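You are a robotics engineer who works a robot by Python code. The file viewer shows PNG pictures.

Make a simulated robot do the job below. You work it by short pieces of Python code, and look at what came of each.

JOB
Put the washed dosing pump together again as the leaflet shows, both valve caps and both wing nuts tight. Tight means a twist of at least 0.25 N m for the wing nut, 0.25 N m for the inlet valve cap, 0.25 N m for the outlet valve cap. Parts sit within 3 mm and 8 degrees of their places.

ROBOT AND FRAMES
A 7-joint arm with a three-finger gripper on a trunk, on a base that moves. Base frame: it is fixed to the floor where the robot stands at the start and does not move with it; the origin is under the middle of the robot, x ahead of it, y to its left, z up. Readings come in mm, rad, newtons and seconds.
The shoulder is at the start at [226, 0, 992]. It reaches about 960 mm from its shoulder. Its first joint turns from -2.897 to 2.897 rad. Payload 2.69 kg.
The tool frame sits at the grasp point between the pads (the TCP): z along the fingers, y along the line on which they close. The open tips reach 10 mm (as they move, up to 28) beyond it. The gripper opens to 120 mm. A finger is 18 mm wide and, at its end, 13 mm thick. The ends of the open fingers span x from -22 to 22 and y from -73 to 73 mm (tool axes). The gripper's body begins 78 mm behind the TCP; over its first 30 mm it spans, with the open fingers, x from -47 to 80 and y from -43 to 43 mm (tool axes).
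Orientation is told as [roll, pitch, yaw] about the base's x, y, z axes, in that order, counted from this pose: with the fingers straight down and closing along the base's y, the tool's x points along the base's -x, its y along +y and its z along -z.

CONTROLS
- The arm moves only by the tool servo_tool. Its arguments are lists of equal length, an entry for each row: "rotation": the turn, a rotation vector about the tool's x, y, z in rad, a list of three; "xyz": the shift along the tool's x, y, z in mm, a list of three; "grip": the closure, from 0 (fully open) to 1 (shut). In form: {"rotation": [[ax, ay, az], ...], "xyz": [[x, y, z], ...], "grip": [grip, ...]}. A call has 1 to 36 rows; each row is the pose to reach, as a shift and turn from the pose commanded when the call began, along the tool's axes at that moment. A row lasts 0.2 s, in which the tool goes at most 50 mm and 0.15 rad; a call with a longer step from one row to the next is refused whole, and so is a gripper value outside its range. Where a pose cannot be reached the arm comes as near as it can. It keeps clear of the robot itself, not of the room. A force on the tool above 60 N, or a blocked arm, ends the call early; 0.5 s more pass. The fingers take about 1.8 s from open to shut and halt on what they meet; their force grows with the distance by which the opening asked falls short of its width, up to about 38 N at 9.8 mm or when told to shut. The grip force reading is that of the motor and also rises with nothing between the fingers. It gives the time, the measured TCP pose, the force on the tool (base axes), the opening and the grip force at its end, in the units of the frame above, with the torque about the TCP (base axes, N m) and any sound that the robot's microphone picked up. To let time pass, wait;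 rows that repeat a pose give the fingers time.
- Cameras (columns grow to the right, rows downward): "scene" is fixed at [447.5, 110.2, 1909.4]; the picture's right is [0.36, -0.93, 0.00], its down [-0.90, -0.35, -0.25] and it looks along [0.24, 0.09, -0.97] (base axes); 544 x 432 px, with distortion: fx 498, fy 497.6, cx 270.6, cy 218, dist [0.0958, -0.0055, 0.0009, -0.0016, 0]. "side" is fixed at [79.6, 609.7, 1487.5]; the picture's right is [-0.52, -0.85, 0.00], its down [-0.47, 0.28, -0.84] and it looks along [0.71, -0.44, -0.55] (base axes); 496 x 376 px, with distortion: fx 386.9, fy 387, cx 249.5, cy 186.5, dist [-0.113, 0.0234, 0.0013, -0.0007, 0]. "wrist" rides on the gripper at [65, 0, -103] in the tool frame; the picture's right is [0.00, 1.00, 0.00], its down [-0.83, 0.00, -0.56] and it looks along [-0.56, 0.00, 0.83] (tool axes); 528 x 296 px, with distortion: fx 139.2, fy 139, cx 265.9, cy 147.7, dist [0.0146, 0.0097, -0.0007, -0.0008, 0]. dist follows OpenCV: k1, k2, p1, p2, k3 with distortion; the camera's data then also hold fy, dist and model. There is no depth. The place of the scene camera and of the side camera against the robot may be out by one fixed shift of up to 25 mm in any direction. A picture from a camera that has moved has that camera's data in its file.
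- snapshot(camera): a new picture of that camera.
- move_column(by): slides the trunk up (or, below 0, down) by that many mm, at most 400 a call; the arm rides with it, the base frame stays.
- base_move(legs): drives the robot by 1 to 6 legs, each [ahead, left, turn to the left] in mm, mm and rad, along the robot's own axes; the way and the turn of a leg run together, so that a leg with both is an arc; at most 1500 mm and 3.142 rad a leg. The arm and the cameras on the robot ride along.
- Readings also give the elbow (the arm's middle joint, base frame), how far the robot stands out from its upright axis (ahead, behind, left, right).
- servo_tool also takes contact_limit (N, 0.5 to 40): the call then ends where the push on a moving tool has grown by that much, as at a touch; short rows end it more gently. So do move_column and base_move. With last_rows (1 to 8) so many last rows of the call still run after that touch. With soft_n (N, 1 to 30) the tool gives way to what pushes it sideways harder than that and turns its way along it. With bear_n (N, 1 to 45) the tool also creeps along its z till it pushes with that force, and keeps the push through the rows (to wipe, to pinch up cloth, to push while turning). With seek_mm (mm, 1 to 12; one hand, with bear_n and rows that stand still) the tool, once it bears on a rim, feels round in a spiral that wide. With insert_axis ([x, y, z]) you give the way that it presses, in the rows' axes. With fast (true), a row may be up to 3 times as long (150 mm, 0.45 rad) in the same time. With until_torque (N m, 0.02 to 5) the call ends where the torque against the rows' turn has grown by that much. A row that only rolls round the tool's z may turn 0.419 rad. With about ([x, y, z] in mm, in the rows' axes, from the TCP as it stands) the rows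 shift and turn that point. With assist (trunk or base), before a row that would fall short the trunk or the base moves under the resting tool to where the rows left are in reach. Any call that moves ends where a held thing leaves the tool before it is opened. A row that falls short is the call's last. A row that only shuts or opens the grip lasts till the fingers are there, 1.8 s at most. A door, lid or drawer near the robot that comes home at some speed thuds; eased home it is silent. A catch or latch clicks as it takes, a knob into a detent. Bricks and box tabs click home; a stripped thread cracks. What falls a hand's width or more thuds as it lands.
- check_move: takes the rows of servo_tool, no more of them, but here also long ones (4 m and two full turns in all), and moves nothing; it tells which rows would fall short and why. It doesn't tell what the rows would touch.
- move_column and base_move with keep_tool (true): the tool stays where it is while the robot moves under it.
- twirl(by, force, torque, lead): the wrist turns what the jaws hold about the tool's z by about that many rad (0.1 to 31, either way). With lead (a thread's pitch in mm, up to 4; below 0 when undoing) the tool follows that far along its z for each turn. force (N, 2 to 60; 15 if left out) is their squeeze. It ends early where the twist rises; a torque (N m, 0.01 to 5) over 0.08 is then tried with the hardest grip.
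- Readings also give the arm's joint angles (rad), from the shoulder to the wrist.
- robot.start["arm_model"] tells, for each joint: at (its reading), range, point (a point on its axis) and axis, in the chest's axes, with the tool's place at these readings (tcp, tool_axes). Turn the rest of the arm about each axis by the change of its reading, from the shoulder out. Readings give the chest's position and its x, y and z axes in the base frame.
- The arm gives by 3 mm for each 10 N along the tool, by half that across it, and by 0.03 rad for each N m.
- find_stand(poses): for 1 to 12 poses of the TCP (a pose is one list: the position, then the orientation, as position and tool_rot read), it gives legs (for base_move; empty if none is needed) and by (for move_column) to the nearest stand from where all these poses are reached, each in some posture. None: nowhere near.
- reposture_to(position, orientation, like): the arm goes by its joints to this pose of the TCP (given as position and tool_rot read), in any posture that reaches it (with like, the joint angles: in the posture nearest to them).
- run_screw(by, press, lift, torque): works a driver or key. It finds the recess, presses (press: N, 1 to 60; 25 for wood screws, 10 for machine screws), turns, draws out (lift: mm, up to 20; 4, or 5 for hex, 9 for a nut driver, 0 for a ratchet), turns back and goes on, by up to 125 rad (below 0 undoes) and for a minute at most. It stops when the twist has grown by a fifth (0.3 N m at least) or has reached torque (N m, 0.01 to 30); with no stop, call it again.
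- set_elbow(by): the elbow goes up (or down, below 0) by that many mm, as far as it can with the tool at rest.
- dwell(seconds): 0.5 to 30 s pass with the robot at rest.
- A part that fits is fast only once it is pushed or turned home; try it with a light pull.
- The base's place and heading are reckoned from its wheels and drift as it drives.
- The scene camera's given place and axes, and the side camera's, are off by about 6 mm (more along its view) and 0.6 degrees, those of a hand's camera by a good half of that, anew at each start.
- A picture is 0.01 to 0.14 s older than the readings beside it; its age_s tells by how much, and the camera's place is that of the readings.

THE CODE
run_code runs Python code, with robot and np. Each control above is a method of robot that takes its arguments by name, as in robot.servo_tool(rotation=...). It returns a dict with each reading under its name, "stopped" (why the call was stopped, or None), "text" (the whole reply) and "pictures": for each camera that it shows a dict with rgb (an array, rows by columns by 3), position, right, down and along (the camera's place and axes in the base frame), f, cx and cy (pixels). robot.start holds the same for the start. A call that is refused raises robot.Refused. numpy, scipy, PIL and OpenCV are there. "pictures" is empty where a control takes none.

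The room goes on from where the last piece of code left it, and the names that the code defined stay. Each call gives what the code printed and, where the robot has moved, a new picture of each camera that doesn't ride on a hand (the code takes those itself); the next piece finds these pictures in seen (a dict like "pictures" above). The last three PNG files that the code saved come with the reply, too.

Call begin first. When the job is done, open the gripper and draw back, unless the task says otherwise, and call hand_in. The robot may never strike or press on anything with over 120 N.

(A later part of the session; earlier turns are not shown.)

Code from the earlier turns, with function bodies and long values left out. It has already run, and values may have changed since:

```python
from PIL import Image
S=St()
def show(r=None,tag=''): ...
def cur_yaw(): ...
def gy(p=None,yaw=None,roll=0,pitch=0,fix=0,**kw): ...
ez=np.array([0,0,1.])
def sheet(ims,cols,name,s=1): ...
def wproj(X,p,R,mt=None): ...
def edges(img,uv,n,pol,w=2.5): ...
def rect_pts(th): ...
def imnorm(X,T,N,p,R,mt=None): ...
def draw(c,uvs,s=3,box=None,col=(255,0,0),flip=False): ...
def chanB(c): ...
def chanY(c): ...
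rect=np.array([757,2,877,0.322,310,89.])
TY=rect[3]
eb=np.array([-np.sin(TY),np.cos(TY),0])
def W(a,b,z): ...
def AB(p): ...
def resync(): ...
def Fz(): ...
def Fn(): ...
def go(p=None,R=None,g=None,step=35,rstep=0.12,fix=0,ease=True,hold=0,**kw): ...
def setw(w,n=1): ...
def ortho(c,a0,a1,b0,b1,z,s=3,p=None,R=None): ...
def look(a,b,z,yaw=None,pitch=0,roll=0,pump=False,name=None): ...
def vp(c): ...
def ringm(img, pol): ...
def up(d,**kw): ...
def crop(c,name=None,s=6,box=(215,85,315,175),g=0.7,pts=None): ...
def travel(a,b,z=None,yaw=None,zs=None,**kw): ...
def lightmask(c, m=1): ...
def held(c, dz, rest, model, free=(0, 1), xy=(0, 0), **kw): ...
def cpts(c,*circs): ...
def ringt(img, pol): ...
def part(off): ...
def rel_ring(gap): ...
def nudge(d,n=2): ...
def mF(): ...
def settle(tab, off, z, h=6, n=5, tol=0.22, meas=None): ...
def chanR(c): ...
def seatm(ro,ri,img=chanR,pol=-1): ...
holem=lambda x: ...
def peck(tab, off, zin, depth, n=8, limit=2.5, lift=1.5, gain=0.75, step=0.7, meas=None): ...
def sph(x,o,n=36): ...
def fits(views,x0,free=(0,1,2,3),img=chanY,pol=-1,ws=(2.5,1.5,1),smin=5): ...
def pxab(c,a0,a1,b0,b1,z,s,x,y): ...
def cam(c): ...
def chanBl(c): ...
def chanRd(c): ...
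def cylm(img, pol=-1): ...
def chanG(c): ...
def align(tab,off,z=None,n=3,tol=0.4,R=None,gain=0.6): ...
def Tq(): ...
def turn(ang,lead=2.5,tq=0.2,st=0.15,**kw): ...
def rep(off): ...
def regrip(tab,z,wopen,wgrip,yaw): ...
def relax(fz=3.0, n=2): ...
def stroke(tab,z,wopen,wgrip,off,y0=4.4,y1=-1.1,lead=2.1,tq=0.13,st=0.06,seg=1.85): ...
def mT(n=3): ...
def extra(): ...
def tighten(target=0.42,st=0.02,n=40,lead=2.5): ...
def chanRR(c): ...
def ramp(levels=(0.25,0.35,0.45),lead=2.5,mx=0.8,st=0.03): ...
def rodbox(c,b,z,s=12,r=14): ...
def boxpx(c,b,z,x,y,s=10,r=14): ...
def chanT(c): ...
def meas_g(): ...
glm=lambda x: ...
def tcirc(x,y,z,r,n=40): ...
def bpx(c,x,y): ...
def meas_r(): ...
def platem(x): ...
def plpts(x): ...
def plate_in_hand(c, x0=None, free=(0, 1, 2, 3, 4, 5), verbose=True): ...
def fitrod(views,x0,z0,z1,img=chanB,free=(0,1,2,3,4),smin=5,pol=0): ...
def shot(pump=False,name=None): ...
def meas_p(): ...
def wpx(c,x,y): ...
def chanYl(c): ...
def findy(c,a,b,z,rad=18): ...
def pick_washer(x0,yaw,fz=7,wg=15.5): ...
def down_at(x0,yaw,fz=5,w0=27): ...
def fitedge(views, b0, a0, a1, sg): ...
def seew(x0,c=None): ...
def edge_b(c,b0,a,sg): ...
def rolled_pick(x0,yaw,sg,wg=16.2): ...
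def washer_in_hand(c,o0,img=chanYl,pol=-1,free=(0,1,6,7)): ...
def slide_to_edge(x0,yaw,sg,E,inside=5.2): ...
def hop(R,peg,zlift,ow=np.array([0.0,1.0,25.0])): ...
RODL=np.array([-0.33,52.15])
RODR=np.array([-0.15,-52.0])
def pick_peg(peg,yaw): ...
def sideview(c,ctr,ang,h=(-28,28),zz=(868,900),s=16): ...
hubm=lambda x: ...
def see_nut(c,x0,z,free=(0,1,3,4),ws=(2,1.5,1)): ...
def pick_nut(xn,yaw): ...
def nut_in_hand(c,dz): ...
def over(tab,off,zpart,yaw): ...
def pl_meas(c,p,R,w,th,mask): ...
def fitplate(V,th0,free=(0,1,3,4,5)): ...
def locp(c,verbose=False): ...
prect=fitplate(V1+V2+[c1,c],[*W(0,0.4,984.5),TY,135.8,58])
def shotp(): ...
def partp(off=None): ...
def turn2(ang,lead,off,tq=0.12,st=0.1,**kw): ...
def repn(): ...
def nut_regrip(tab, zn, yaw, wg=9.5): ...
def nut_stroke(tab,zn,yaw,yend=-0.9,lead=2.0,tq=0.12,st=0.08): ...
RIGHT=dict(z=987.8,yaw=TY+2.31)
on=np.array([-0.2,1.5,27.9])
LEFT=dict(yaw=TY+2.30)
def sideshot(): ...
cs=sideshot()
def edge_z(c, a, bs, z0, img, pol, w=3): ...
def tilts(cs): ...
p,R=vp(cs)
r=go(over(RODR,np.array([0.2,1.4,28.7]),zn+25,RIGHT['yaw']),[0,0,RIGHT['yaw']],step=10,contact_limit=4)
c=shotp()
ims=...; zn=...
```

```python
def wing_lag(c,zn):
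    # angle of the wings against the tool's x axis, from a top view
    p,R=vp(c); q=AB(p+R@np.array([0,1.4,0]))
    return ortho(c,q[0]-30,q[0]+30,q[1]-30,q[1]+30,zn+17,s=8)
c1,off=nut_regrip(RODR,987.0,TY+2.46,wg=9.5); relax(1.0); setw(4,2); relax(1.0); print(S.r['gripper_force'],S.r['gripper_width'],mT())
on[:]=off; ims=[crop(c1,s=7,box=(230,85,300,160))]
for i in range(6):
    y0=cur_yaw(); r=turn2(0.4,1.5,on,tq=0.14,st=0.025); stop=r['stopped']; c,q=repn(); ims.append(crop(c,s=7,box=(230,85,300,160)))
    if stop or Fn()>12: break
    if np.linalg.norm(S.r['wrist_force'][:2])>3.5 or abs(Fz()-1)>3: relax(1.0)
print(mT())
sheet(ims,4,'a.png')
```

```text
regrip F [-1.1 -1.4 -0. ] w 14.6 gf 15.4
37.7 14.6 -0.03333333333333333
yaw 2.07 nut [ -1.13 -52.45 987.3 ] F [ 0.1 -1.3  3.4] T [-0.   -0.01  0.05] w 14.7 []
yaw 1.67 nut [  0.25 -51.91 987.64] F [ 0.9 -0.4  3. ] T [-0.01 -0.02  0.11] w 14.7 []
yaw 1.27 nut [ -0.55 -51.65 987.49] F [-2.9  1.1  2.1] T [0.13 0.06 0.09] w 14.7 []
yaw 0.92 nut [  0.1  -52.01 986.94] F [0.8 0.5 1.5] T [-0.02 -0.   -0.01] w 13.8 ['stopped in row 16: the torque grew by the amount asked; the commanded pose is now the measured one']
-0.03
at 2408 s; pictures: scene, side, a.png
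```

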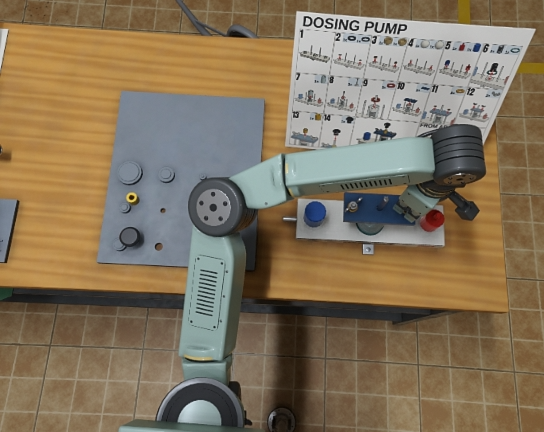

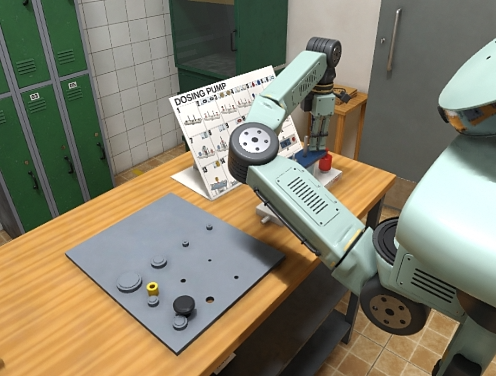

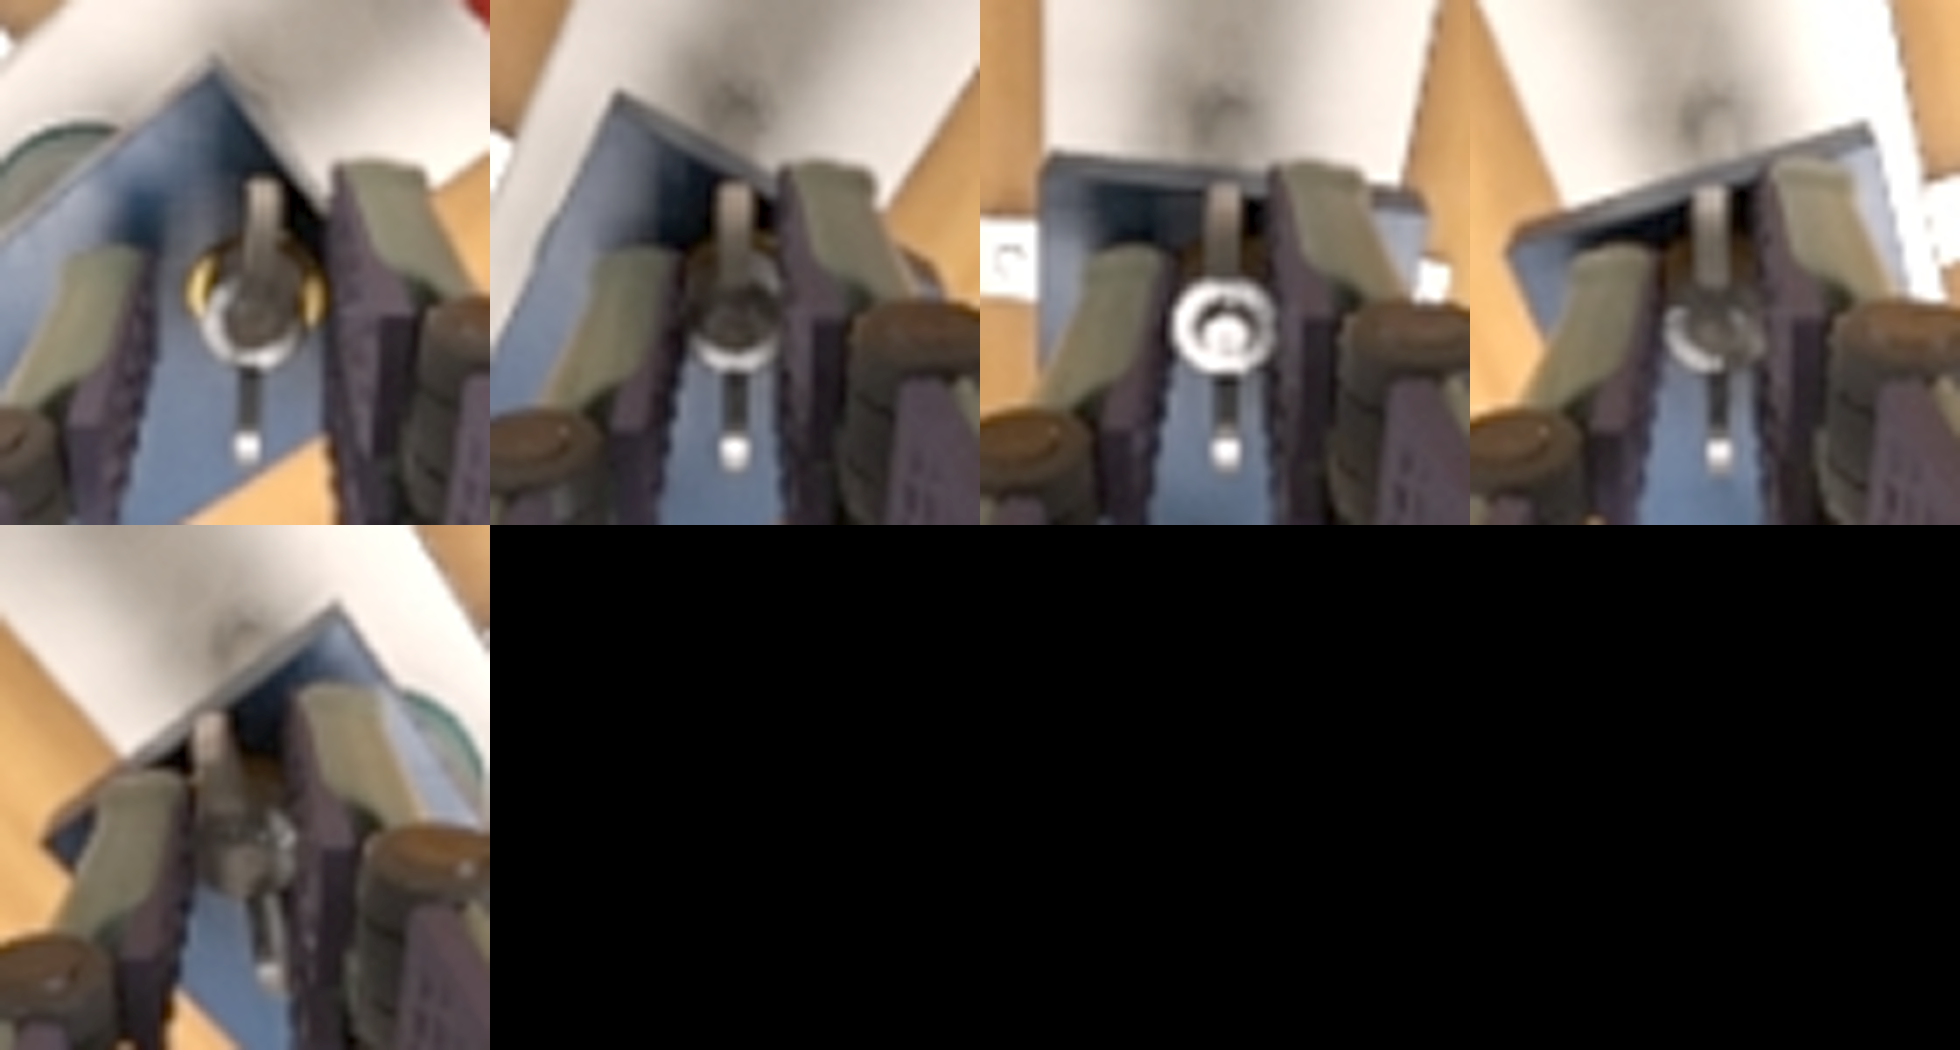

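```python
RIGHT=dict(yaw=TY+1.2)
relax(0.0); setw(25,2); resync(); up(24,step=5); c=shotp(); ims=[crop(c,s=7,box=(230,85,300,160))]
travel(RODL[0],RODL[1],None,LEFT['yaw'])
c1,off=nut_regrip(RODL,986.8,LEFT['yaw'],wg=9.5); relax(1.0); setw(4,2); relax(1.0); print(S.r['gripper_force'],S.r['gripper_width'],mT())
on[:]=off; ims+=[crop(c1,s=7,box=(230,85,300,160))]
for i in range(7):
    y0=cur_yaw(); r=turn2(0.4,1.5,on,tq=0.14,st=0.025); stop=r['stopped']; c,q=repn(); ims.append(crop(c,s=7,box=(230,85,300,160)))
    if stop or Fn()>12: break
    if np.linalg.norm(S.r['wrist_force'][:2])>3.5 or abs(Fz()-1)>3: relax(1.0)
print(mT())
sheet(ims,4,'a.png')
```

```text
regrip F [-0.2 -0.2 -0.1] w 15.0 gf 15.2
37.8 14.3 -0.036666666666666674
yaw 1.90 nut [ -0.73  50.48 987.05] F [-0.1  0.8  0.8] T [ 0.03 -0.01  0.11] w 14.3 []
yaw 1.50 nut [ -0.19  51.69 986.72] F [-3.1  0.3  2. ] T [0.03 0.04 0.07] w 14.3 []
yaw 1.10 nut [ -0.39  52.13 987.08] F [-0.9  4.1 -0.2] T [0.   0.   0.05] w 14.3 []
yaw 0.73 nut [ -0.07  52.48 987.  ] F [-0.1 -0.4 -0.4] T [ 0.06  0.03 -0.1 ] w 14.3 ['stopped in row 16: the torque grew by the amount asked; the commanded pose is now the measured one']
-0.02666666666666667
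at 2447 s; pictures: scene, side, a.png
```

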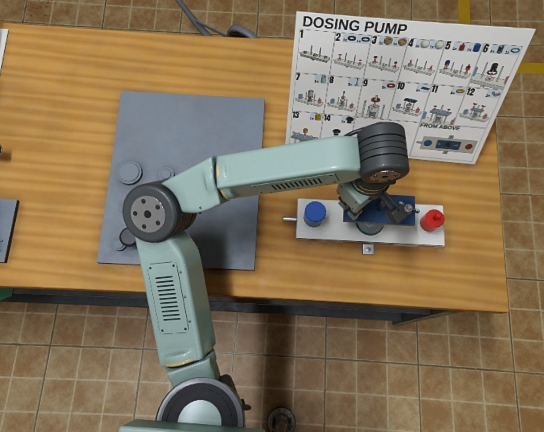

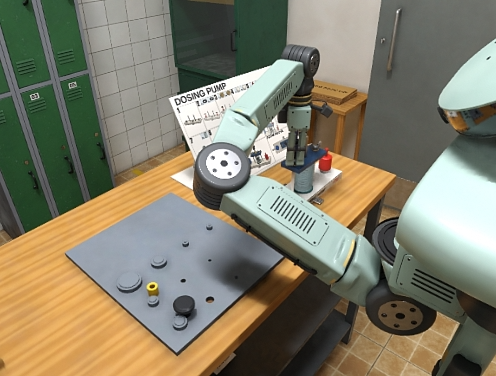

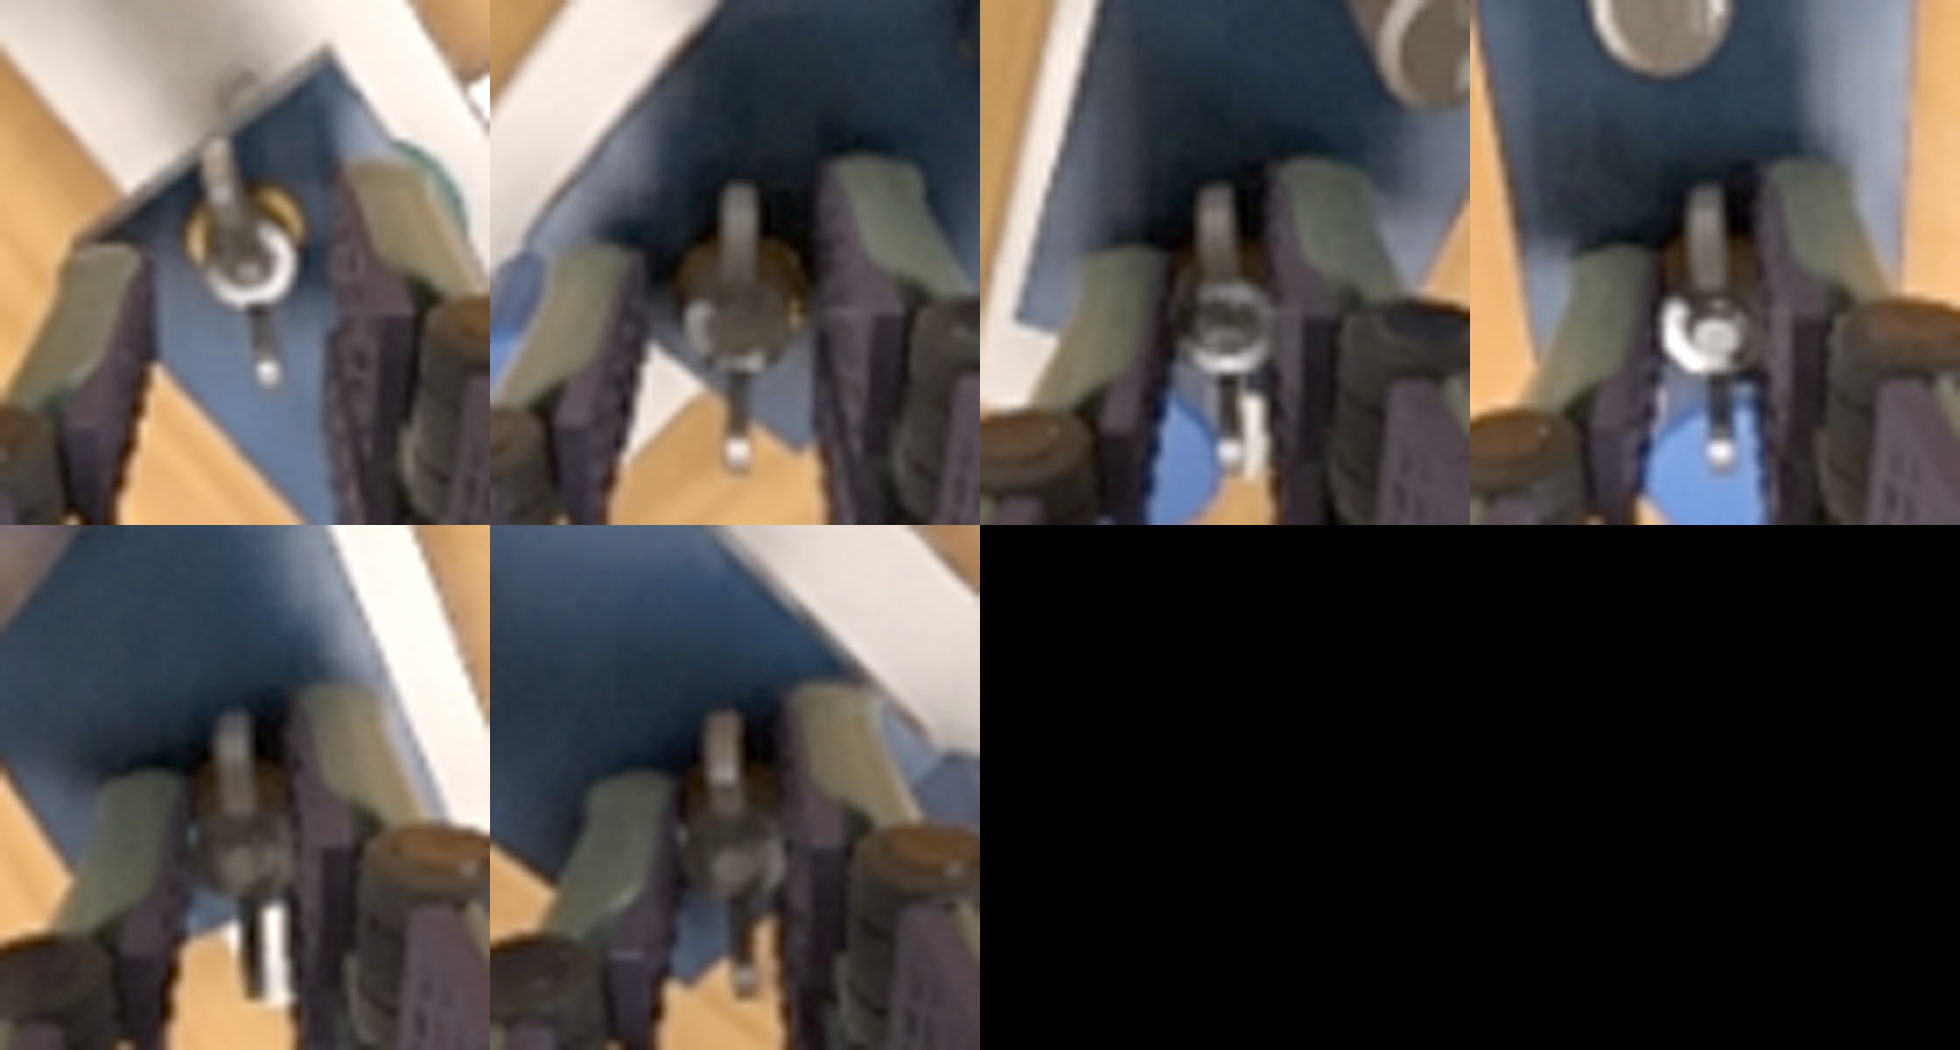

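```python
def ramp2(levels,mx=0.8,st=0.025):
    ims=[]
    for L in levels:
        t0=mT(3); y0=cur_yaw(); r=turn2(mx,1.0,on,tq=max(0.08,L-t0),st=st); stop=r['stopped']
        print('level',L,'base %.2f'%t0,'turned %.3f'%(y0-cur_yaw())); c,q=repn(); ims.append(crop(c,s=8,box=(230,85,300,160)))
        if not stop or Fn()>14: break
    return ims
ims=ramp2((0.3,0.4),mx=0.7)
sheet(ims,3,'a.png'); show()
```

```text
level 0.3 base -0.02 turned 0.690
yaw 0.05 nut [  0.98  52.15 986.77] F [3.5 1.9 1. ] T [0.03 0.02 0.15] w 14.2 []
 t 2457.2 p [741.6, 48.6, 1015.5] rot [0.004, -0.003, 0.361] F [2.7, 2.9, 1.0] T [0.02, 0.03, 0.15] w 14.2 gf 37.9 stop None
   | joints allow a turn about the tool's z of: [1.396, -4.712]
at 2457 s; pictures: scene, side, a.png
```

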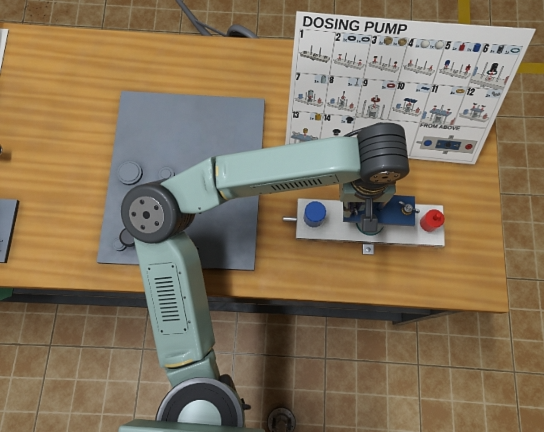

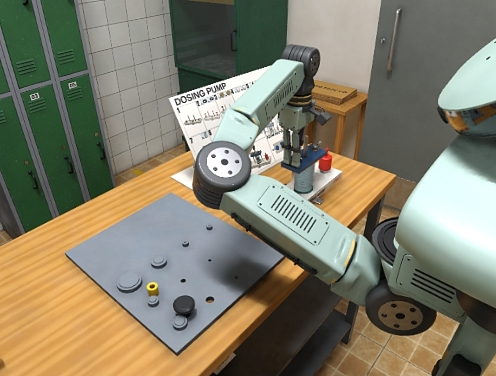

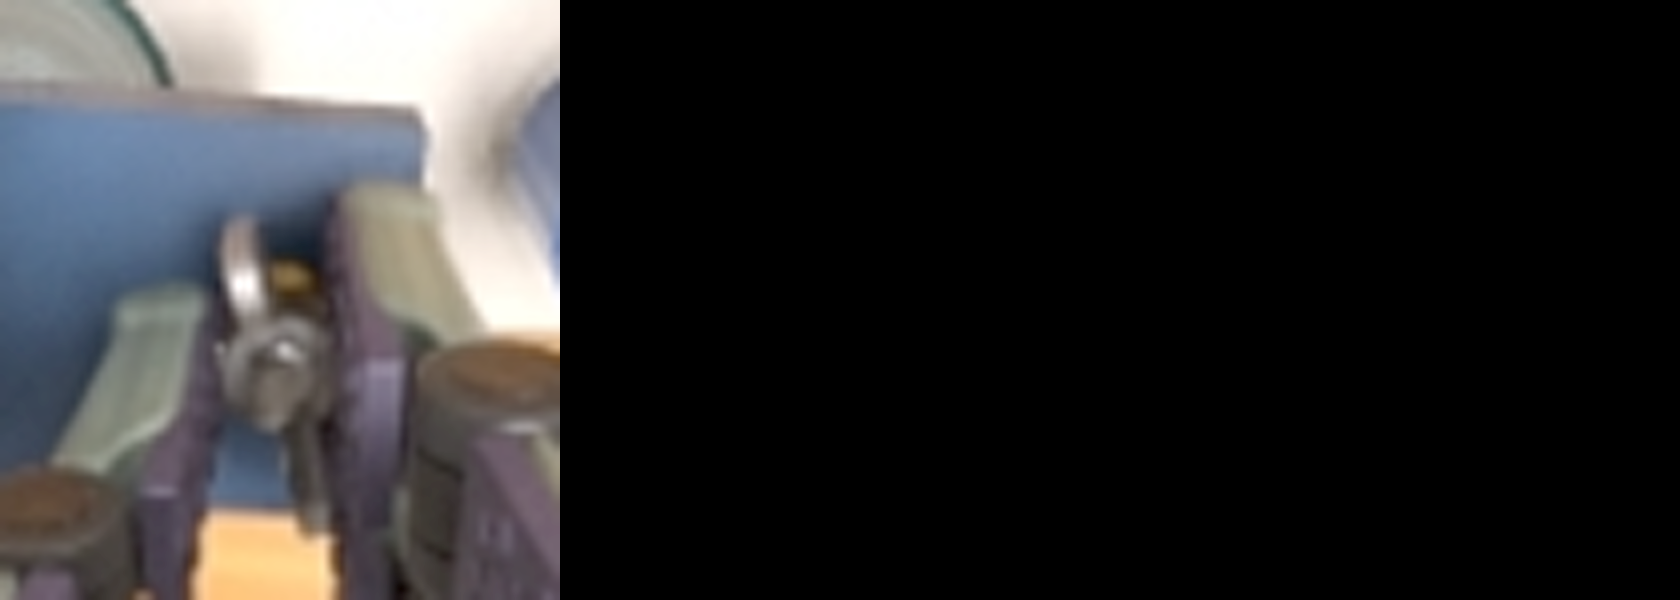

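```python
relax(1.0)
ims=ramp2((0.32,0.42),mx=0.5)
sheet(ims,3,'a.png'); show()
```

```text
level 0.32 base 0.06 turned 0.352
yaw -0.31 nut [  0.87  52.55 987.01] F [ 1.8 -0.9  0.8] T [-0.05  0.03  0.07] w 14.4 ['stopped in row 16: the torque grew by the amount asked; the commanded pose is now the measured one']
level 0.42 base 0.08 turned 0.005
yaw -0.31 nut [  0.89  52.03 986.55] F [-0.5  0.2  0.3] T [-0.09  0.02  0.12] w 14.4 ['stopped in row 3: the torque grew by the amount asked; the commanded pose is now the measured one']
 t 2468.3 p [741.3, 48.8, 1015.4] rot [-0.005, -0.006, 0.004] F [-0.5, 0.0, 0.3] T [-0.09, -0.01, 0.12] w 14.4 gf 37.7 stop stopped in row 3: the torque grew by the amount asked; the commanded pose is now the measured one
   | joints allow a turn about the tool's z of: [1.047, -5.061]
   | stopped in row 3: the torque grew by the amount asked; the commanded pose is now the measured one
at 2468 s; pictures: scene, side, a.png
```

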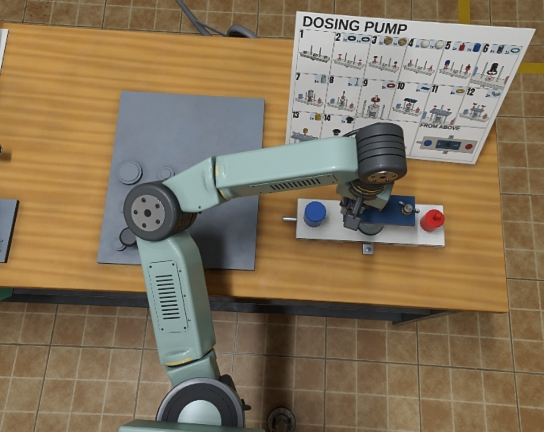

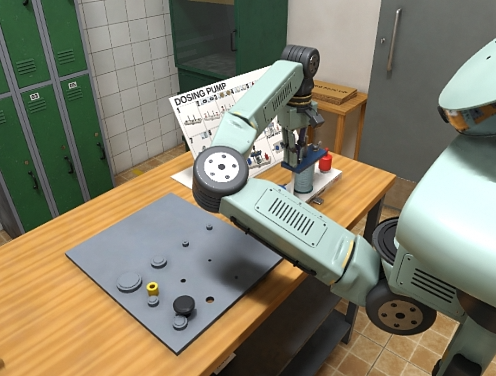

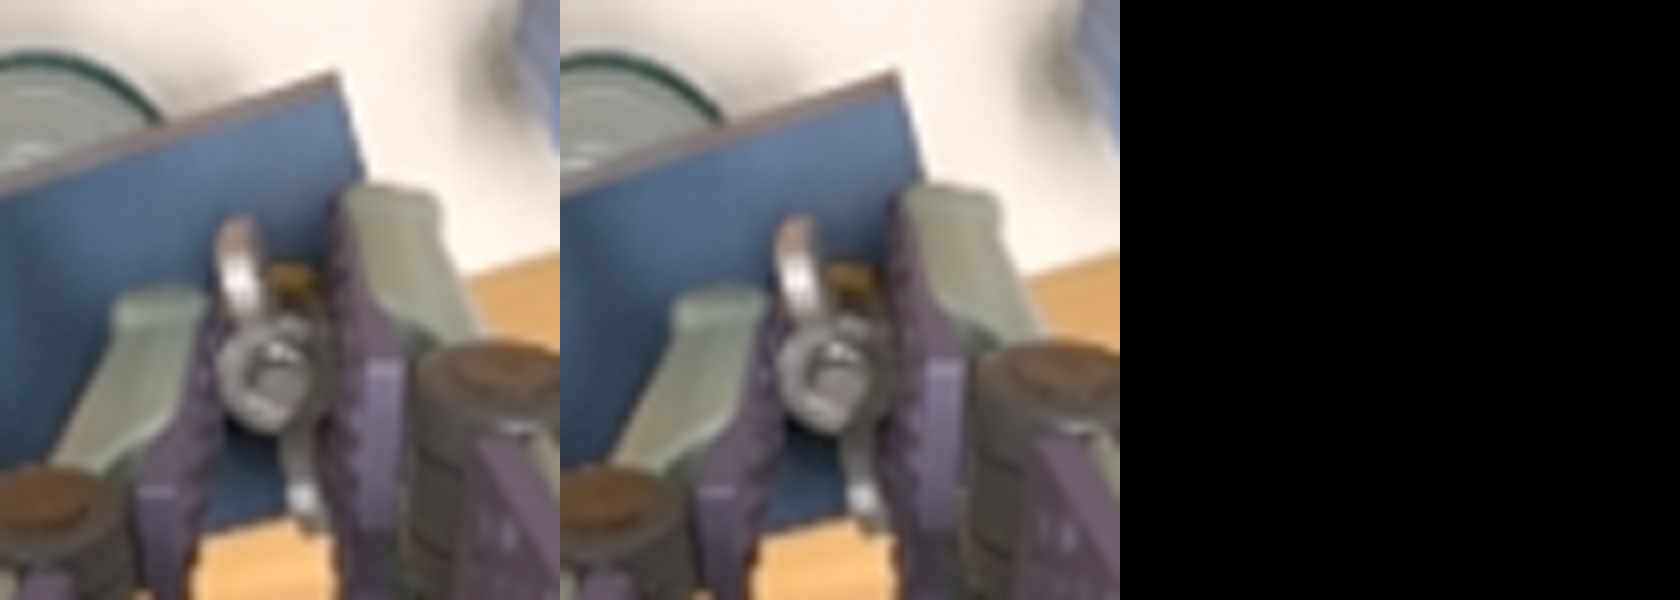

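```python
def probe(n=20,step=0.004,tmax=0.40):
    y0=cur_yaw(); log=[]
    for i in range(n):
        turn2(step,0.0,on,tq=None,st=step*1.01); t=S.r['wrist_torque'][2]; log.append((round((i+1)*step,3),round(y0-cur_yaw(),3),t,round(Fn(),1),S.r['gripper_width']))
        if t>=tmax and mT(2)>=tmax-0.04: break
    for l in log: print(l)
probe()
print(mT(3),extra()); c=shotp(); crop(c,'a.png',s=8,box=(230,85,300,160)); show()
```

```text
(0.004, np.float64(0.0), 0.08, np.float64(1.0), 14.4)
(0.008, np.float64(0.0), 0.33, np.float64(0.2), 14.4)
(0.012, np.float64(0.004), 0.42, np.float64(1.0), 14.4)
0.4366666666666667 []
 t 2470.8 p [741.3, 48.8, 1015.5] rot [-0.005, -0.001, -0.001] F [-0.5, -1.0, -0.6] T [-0.01, 0.02, 0.41] w 14.4 gf 37.8 stop None
   | mean force: [-0.73, 0.28, -0.34]
   | joints allow a turn about the tool's z of: [1.047, -5.061]
at 2471 s; pictures: scene, side, a.png
```

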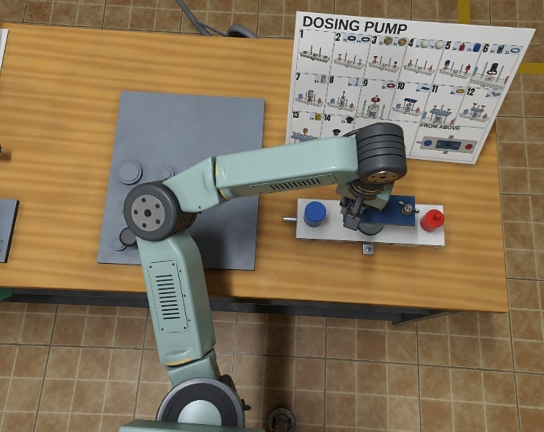

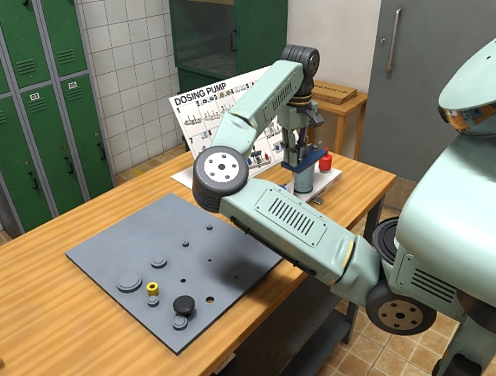

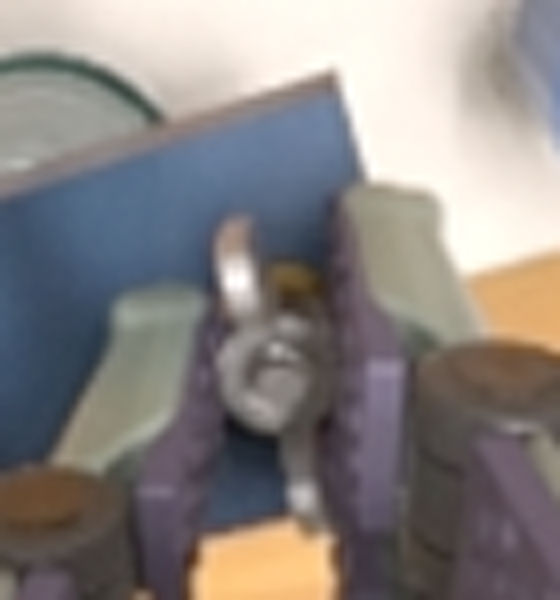

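```python
probe(n=12,step=0.003,tmax=0.58)
print(mT(3),extra()); c=shotp(); crop(c,'a.png',s=8,box=(230,85,300,160)); show()
```

```text
(0.003, np.float64(0.0), 0.4, np.float64(0.8), 14.4)
(0.006, np.float64(0.0), 0.41, np.float64(1.1), 14.4)
(0.009, np.float64(0.003), 0.48, np.float64(1.2), 14.4)
(0.012, np.float64(0.004), 0.44, np.float64(0.6), 14.4)
(0.015, np.float64(0.004), 0.54, np.float64(0.5), 14.4)
(0.018, np.float64(0.006), 0.57, np.float64(0.9), 14.4)
(0.021, np.float64(0.013), 0.61, np.float64(3.1), 14.6)
0.5666666666666665 []
 t 2474.5 p [741.2, 48.9, 1015.5] rot [-0.007, -0.005, -0.016] F [3.6, 0.6, -0.1] T [0.01, -0.02, 0.57] w 14.6 gf 37.9 stop None
   | mean force: [2.31, 1.07, 0.27]
   | joints allow a turn about the tool's z of: [1.047, -5.061]
at 2475 s; pictures: scene, side, a.png
```

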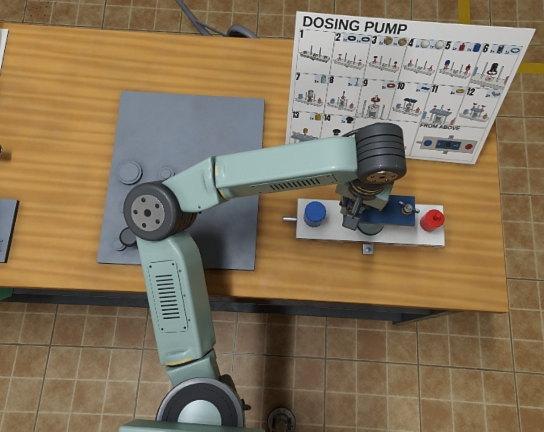

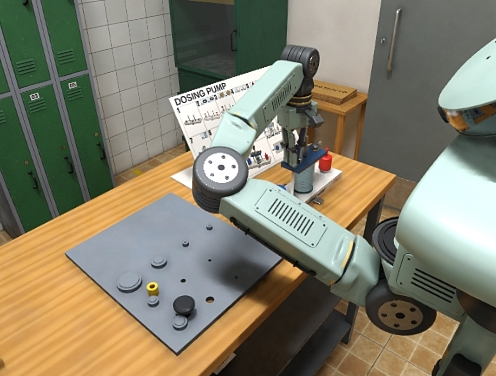

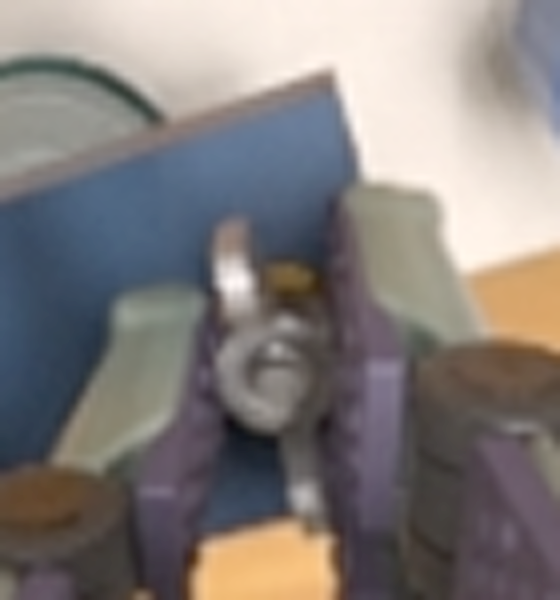

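```python
turn2(-0.02,0,on,tq=None,st=0.011); print(mT(2))
setw(26,2); resync(); up(24,step=5); c=shotp(); ims=[crop(c,s=8,box=(230,85,300,160))]
LEFT=dict(yaw=TY-0.02)
travel(RODR[0],RODR[1],None,RIGHT['yaw'])
c1,off=nut_regrip(RODR,986.8,RIGHT['yaw'],wg=9.5); relax(1.0); setw(4,2); relax(1.0); print(S.r['gripper_force'],S.r['gripper_width'],mT())
on[:]=off; ims+=[crop(c1,s=8,box=(230,85,300,160))]
for i in range(4):
    t0=mT(2); y0=cur_yaw(); r=turn2(0.45,1.0,on,tq=max(0.1,0.32-t0),st=0.025); stop=r['stopped']; print('base',t0,'turned',y0-cur_yaw()); c,q=repn(); ims.append(crop(c,s=8,box=(230,85,300,160)))
    if stop or Fn()>12: break
    if np.linalg.norm(S.r['wrist_force'][:2])>3.5 or abs(Fz()-1)>3: relax(1.0)
sheet(ims,3,'a.png'); show()
```

```text
0.27
  regrip F [-1.2  0.3 -0.2] w 15.2 gf 19.3
37.5 15.2 -0.023333333333333334
base -0.04 turned 0.2929999999999999
yaw 0.91 nut [  0.53 -52.67 985.57] F [-0.8  0.1  0.3] T [-0.1  -0.09  0.08] w 14.4 ['stopped in row 14: the torque grew by the amount asked; the commanded pose is now the measured one']
 t 2499.1 p [772.8, -50.8, 1014.5] rot [-0.008, -0.006, 1.221] F [-0.8, -0.2, 0.3] T [-0.07, -0.12, 0.08] w 14.4 gf 37.2 stop stopped in row 14: the torque grew by the amount asked; the commanded pose is now the measured one
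   | joints allow a turn about the tool's z of: [2.269, -3.84]
   | stopped in row 14: the torque grew by the amount asked; the commanded pose is now the measured one
at 2499 s; pictures: scene, side, a.png
```

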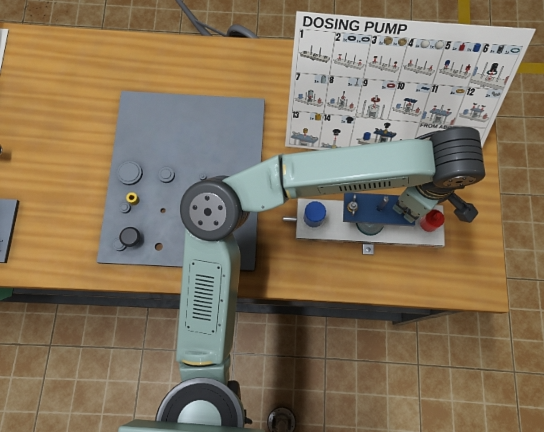

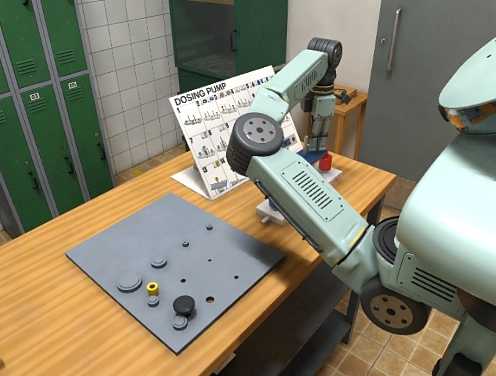

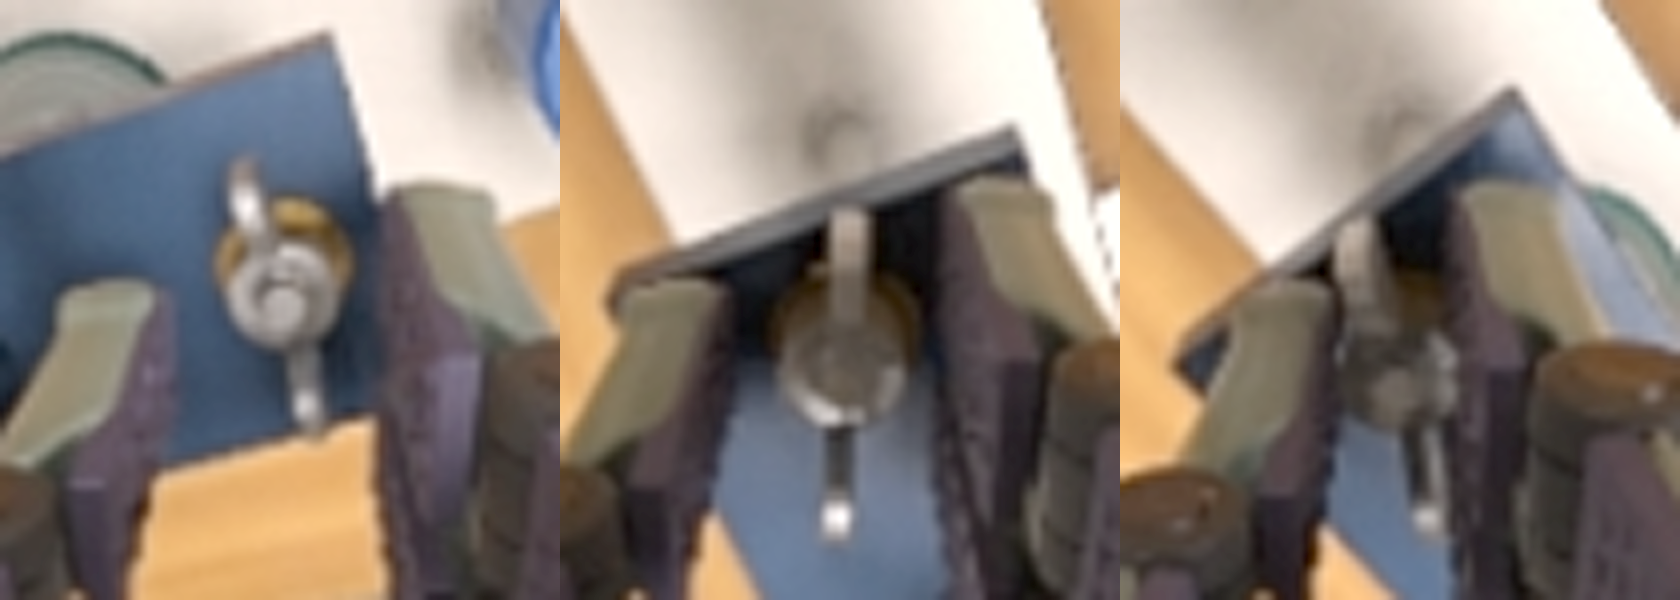

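```python
probe(n=25,step=0.004,tmax=0.56)
print(mT(3),extra()); c=shotp(); crop(c,'a.png',s=8,box=(230,85,300,160)); show()
```

```text
(0.004, np.float64(0.0), 0.07, np.float64(0.8), 14.4)
(0.008, np.float64(0.0), 0.28, np.float64(0.9), 14.4)
(0.012, np.float64(0.0), 0.29, np.float64(0.7), 14.4)
(0.016, np.float64(0.007), 0.49, np.float64(3.4), 14.4)
(0.02, np.float64(0.007), 0.45, np.float64(0.5), 14.4)
(0.024, np.float64(0.009), 0.51, np.float64(0.8), 14.4)
(0.028, np.float64(0.009), 0.44, np.float64(1.6), 14.4)
(0.032, np.float64(0.017), 0.56, np.float64(1.5), 14.4)
0.59 []
 t 2503.3 p [772.5, -50.8, 1014.5] rot [-0.015, -0.008, 1.202] F [-1.3, 0.4, -0.5] T [-0.07, -0.13, 0.55] w 14.4 gf 37.6 stop None
   | mean force: [-1.5, -0.02, -0.27]
   | joints allow a turn about the tool's z of: [2.269, -3.84]
at 2503 s; pictures: scene, side, a.png
```

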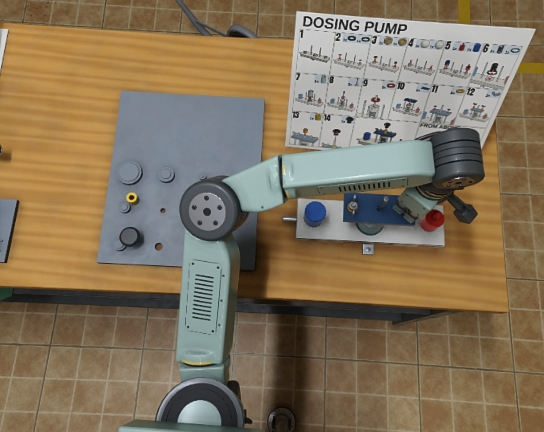

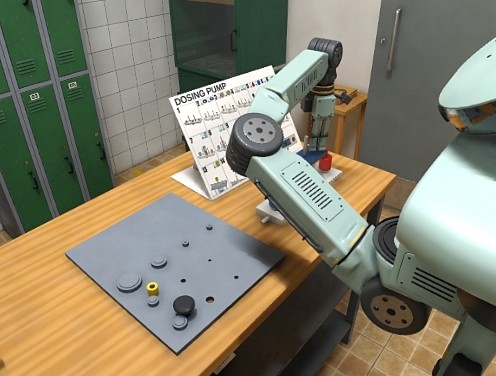

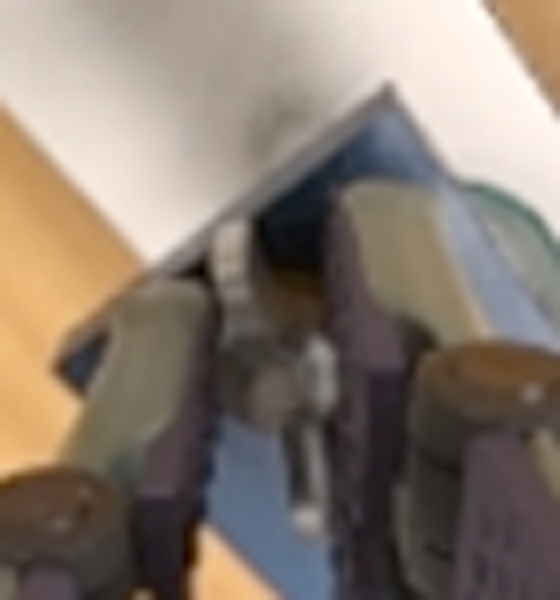

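```python
turn2(-0.025,0,on,tq=None,st=0.013); print(mT(2))
setw(26,2); resync(); up(24,step=5); c=shotp()
travel(-70,0,None,TY); setw(110)
cs=sideshot(); tilts(cs)
Image.fromarray(sideview(cs,(0,0),np.pi/2,h=(-80,80),zz=(965,1055),s=10)).save('a.png')
# on to the spacer and knob
travel(22,507,None,TY+1.0); setw(60); gy(W(22,507,990),TY+0.5); VS=[]
for yw in (TY+0.5,TY+1.57,TY+3.14,TY+4.0): VS.append(look(22,507,945,yw))
for c in VS: c['mask']=lightmask(c)
sheet([crop(c,s=7,box=(215,70,315,170)) for c in VS],2,'b.png'); show()
```

```text
0.06
None
a -29 slope -0.0002 z 983.74 n 30 sd 0.03
a 29 slope 0.0033 z 984.64 n 20 sd 0.09
a 44 slope -0.0023 z 883.15 n 25 sd 0.11
a -44 slope -0.0015 z 883.83 n 40 sd 0.21
WARN off [  1.164 -20.374  -1.1  ]
 t 2527.4 p [621.9, 467.7, 1093.9] rot [0.0, 0.003, 1.277] F [0.5, -0.3, -0.1] T [0.0, 0.0, -0.02] w 109.6 gf 0.1 stop None
   | out of reach, approached as far as the arm can: row 21 (row 21: the arm would meet the robot's body; short by 9.0 mm and 0.017 rad)
   | joints allow a turn about the tool's z of: [1.222, 0.0]
 t 2542.3 p [620.5, 488.1, 945.1] rot [0.001, 0.002, -1.969] F [0.8, -0.1, 0.1] T [-0.02, 0.01, 0.01] w 59.7 gf 0.0 stop None
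   | joints allow a turn about the tool's z of: [4.363, -0.349]
at 2542 s; pictures: scene, side, a.png, b.png
```

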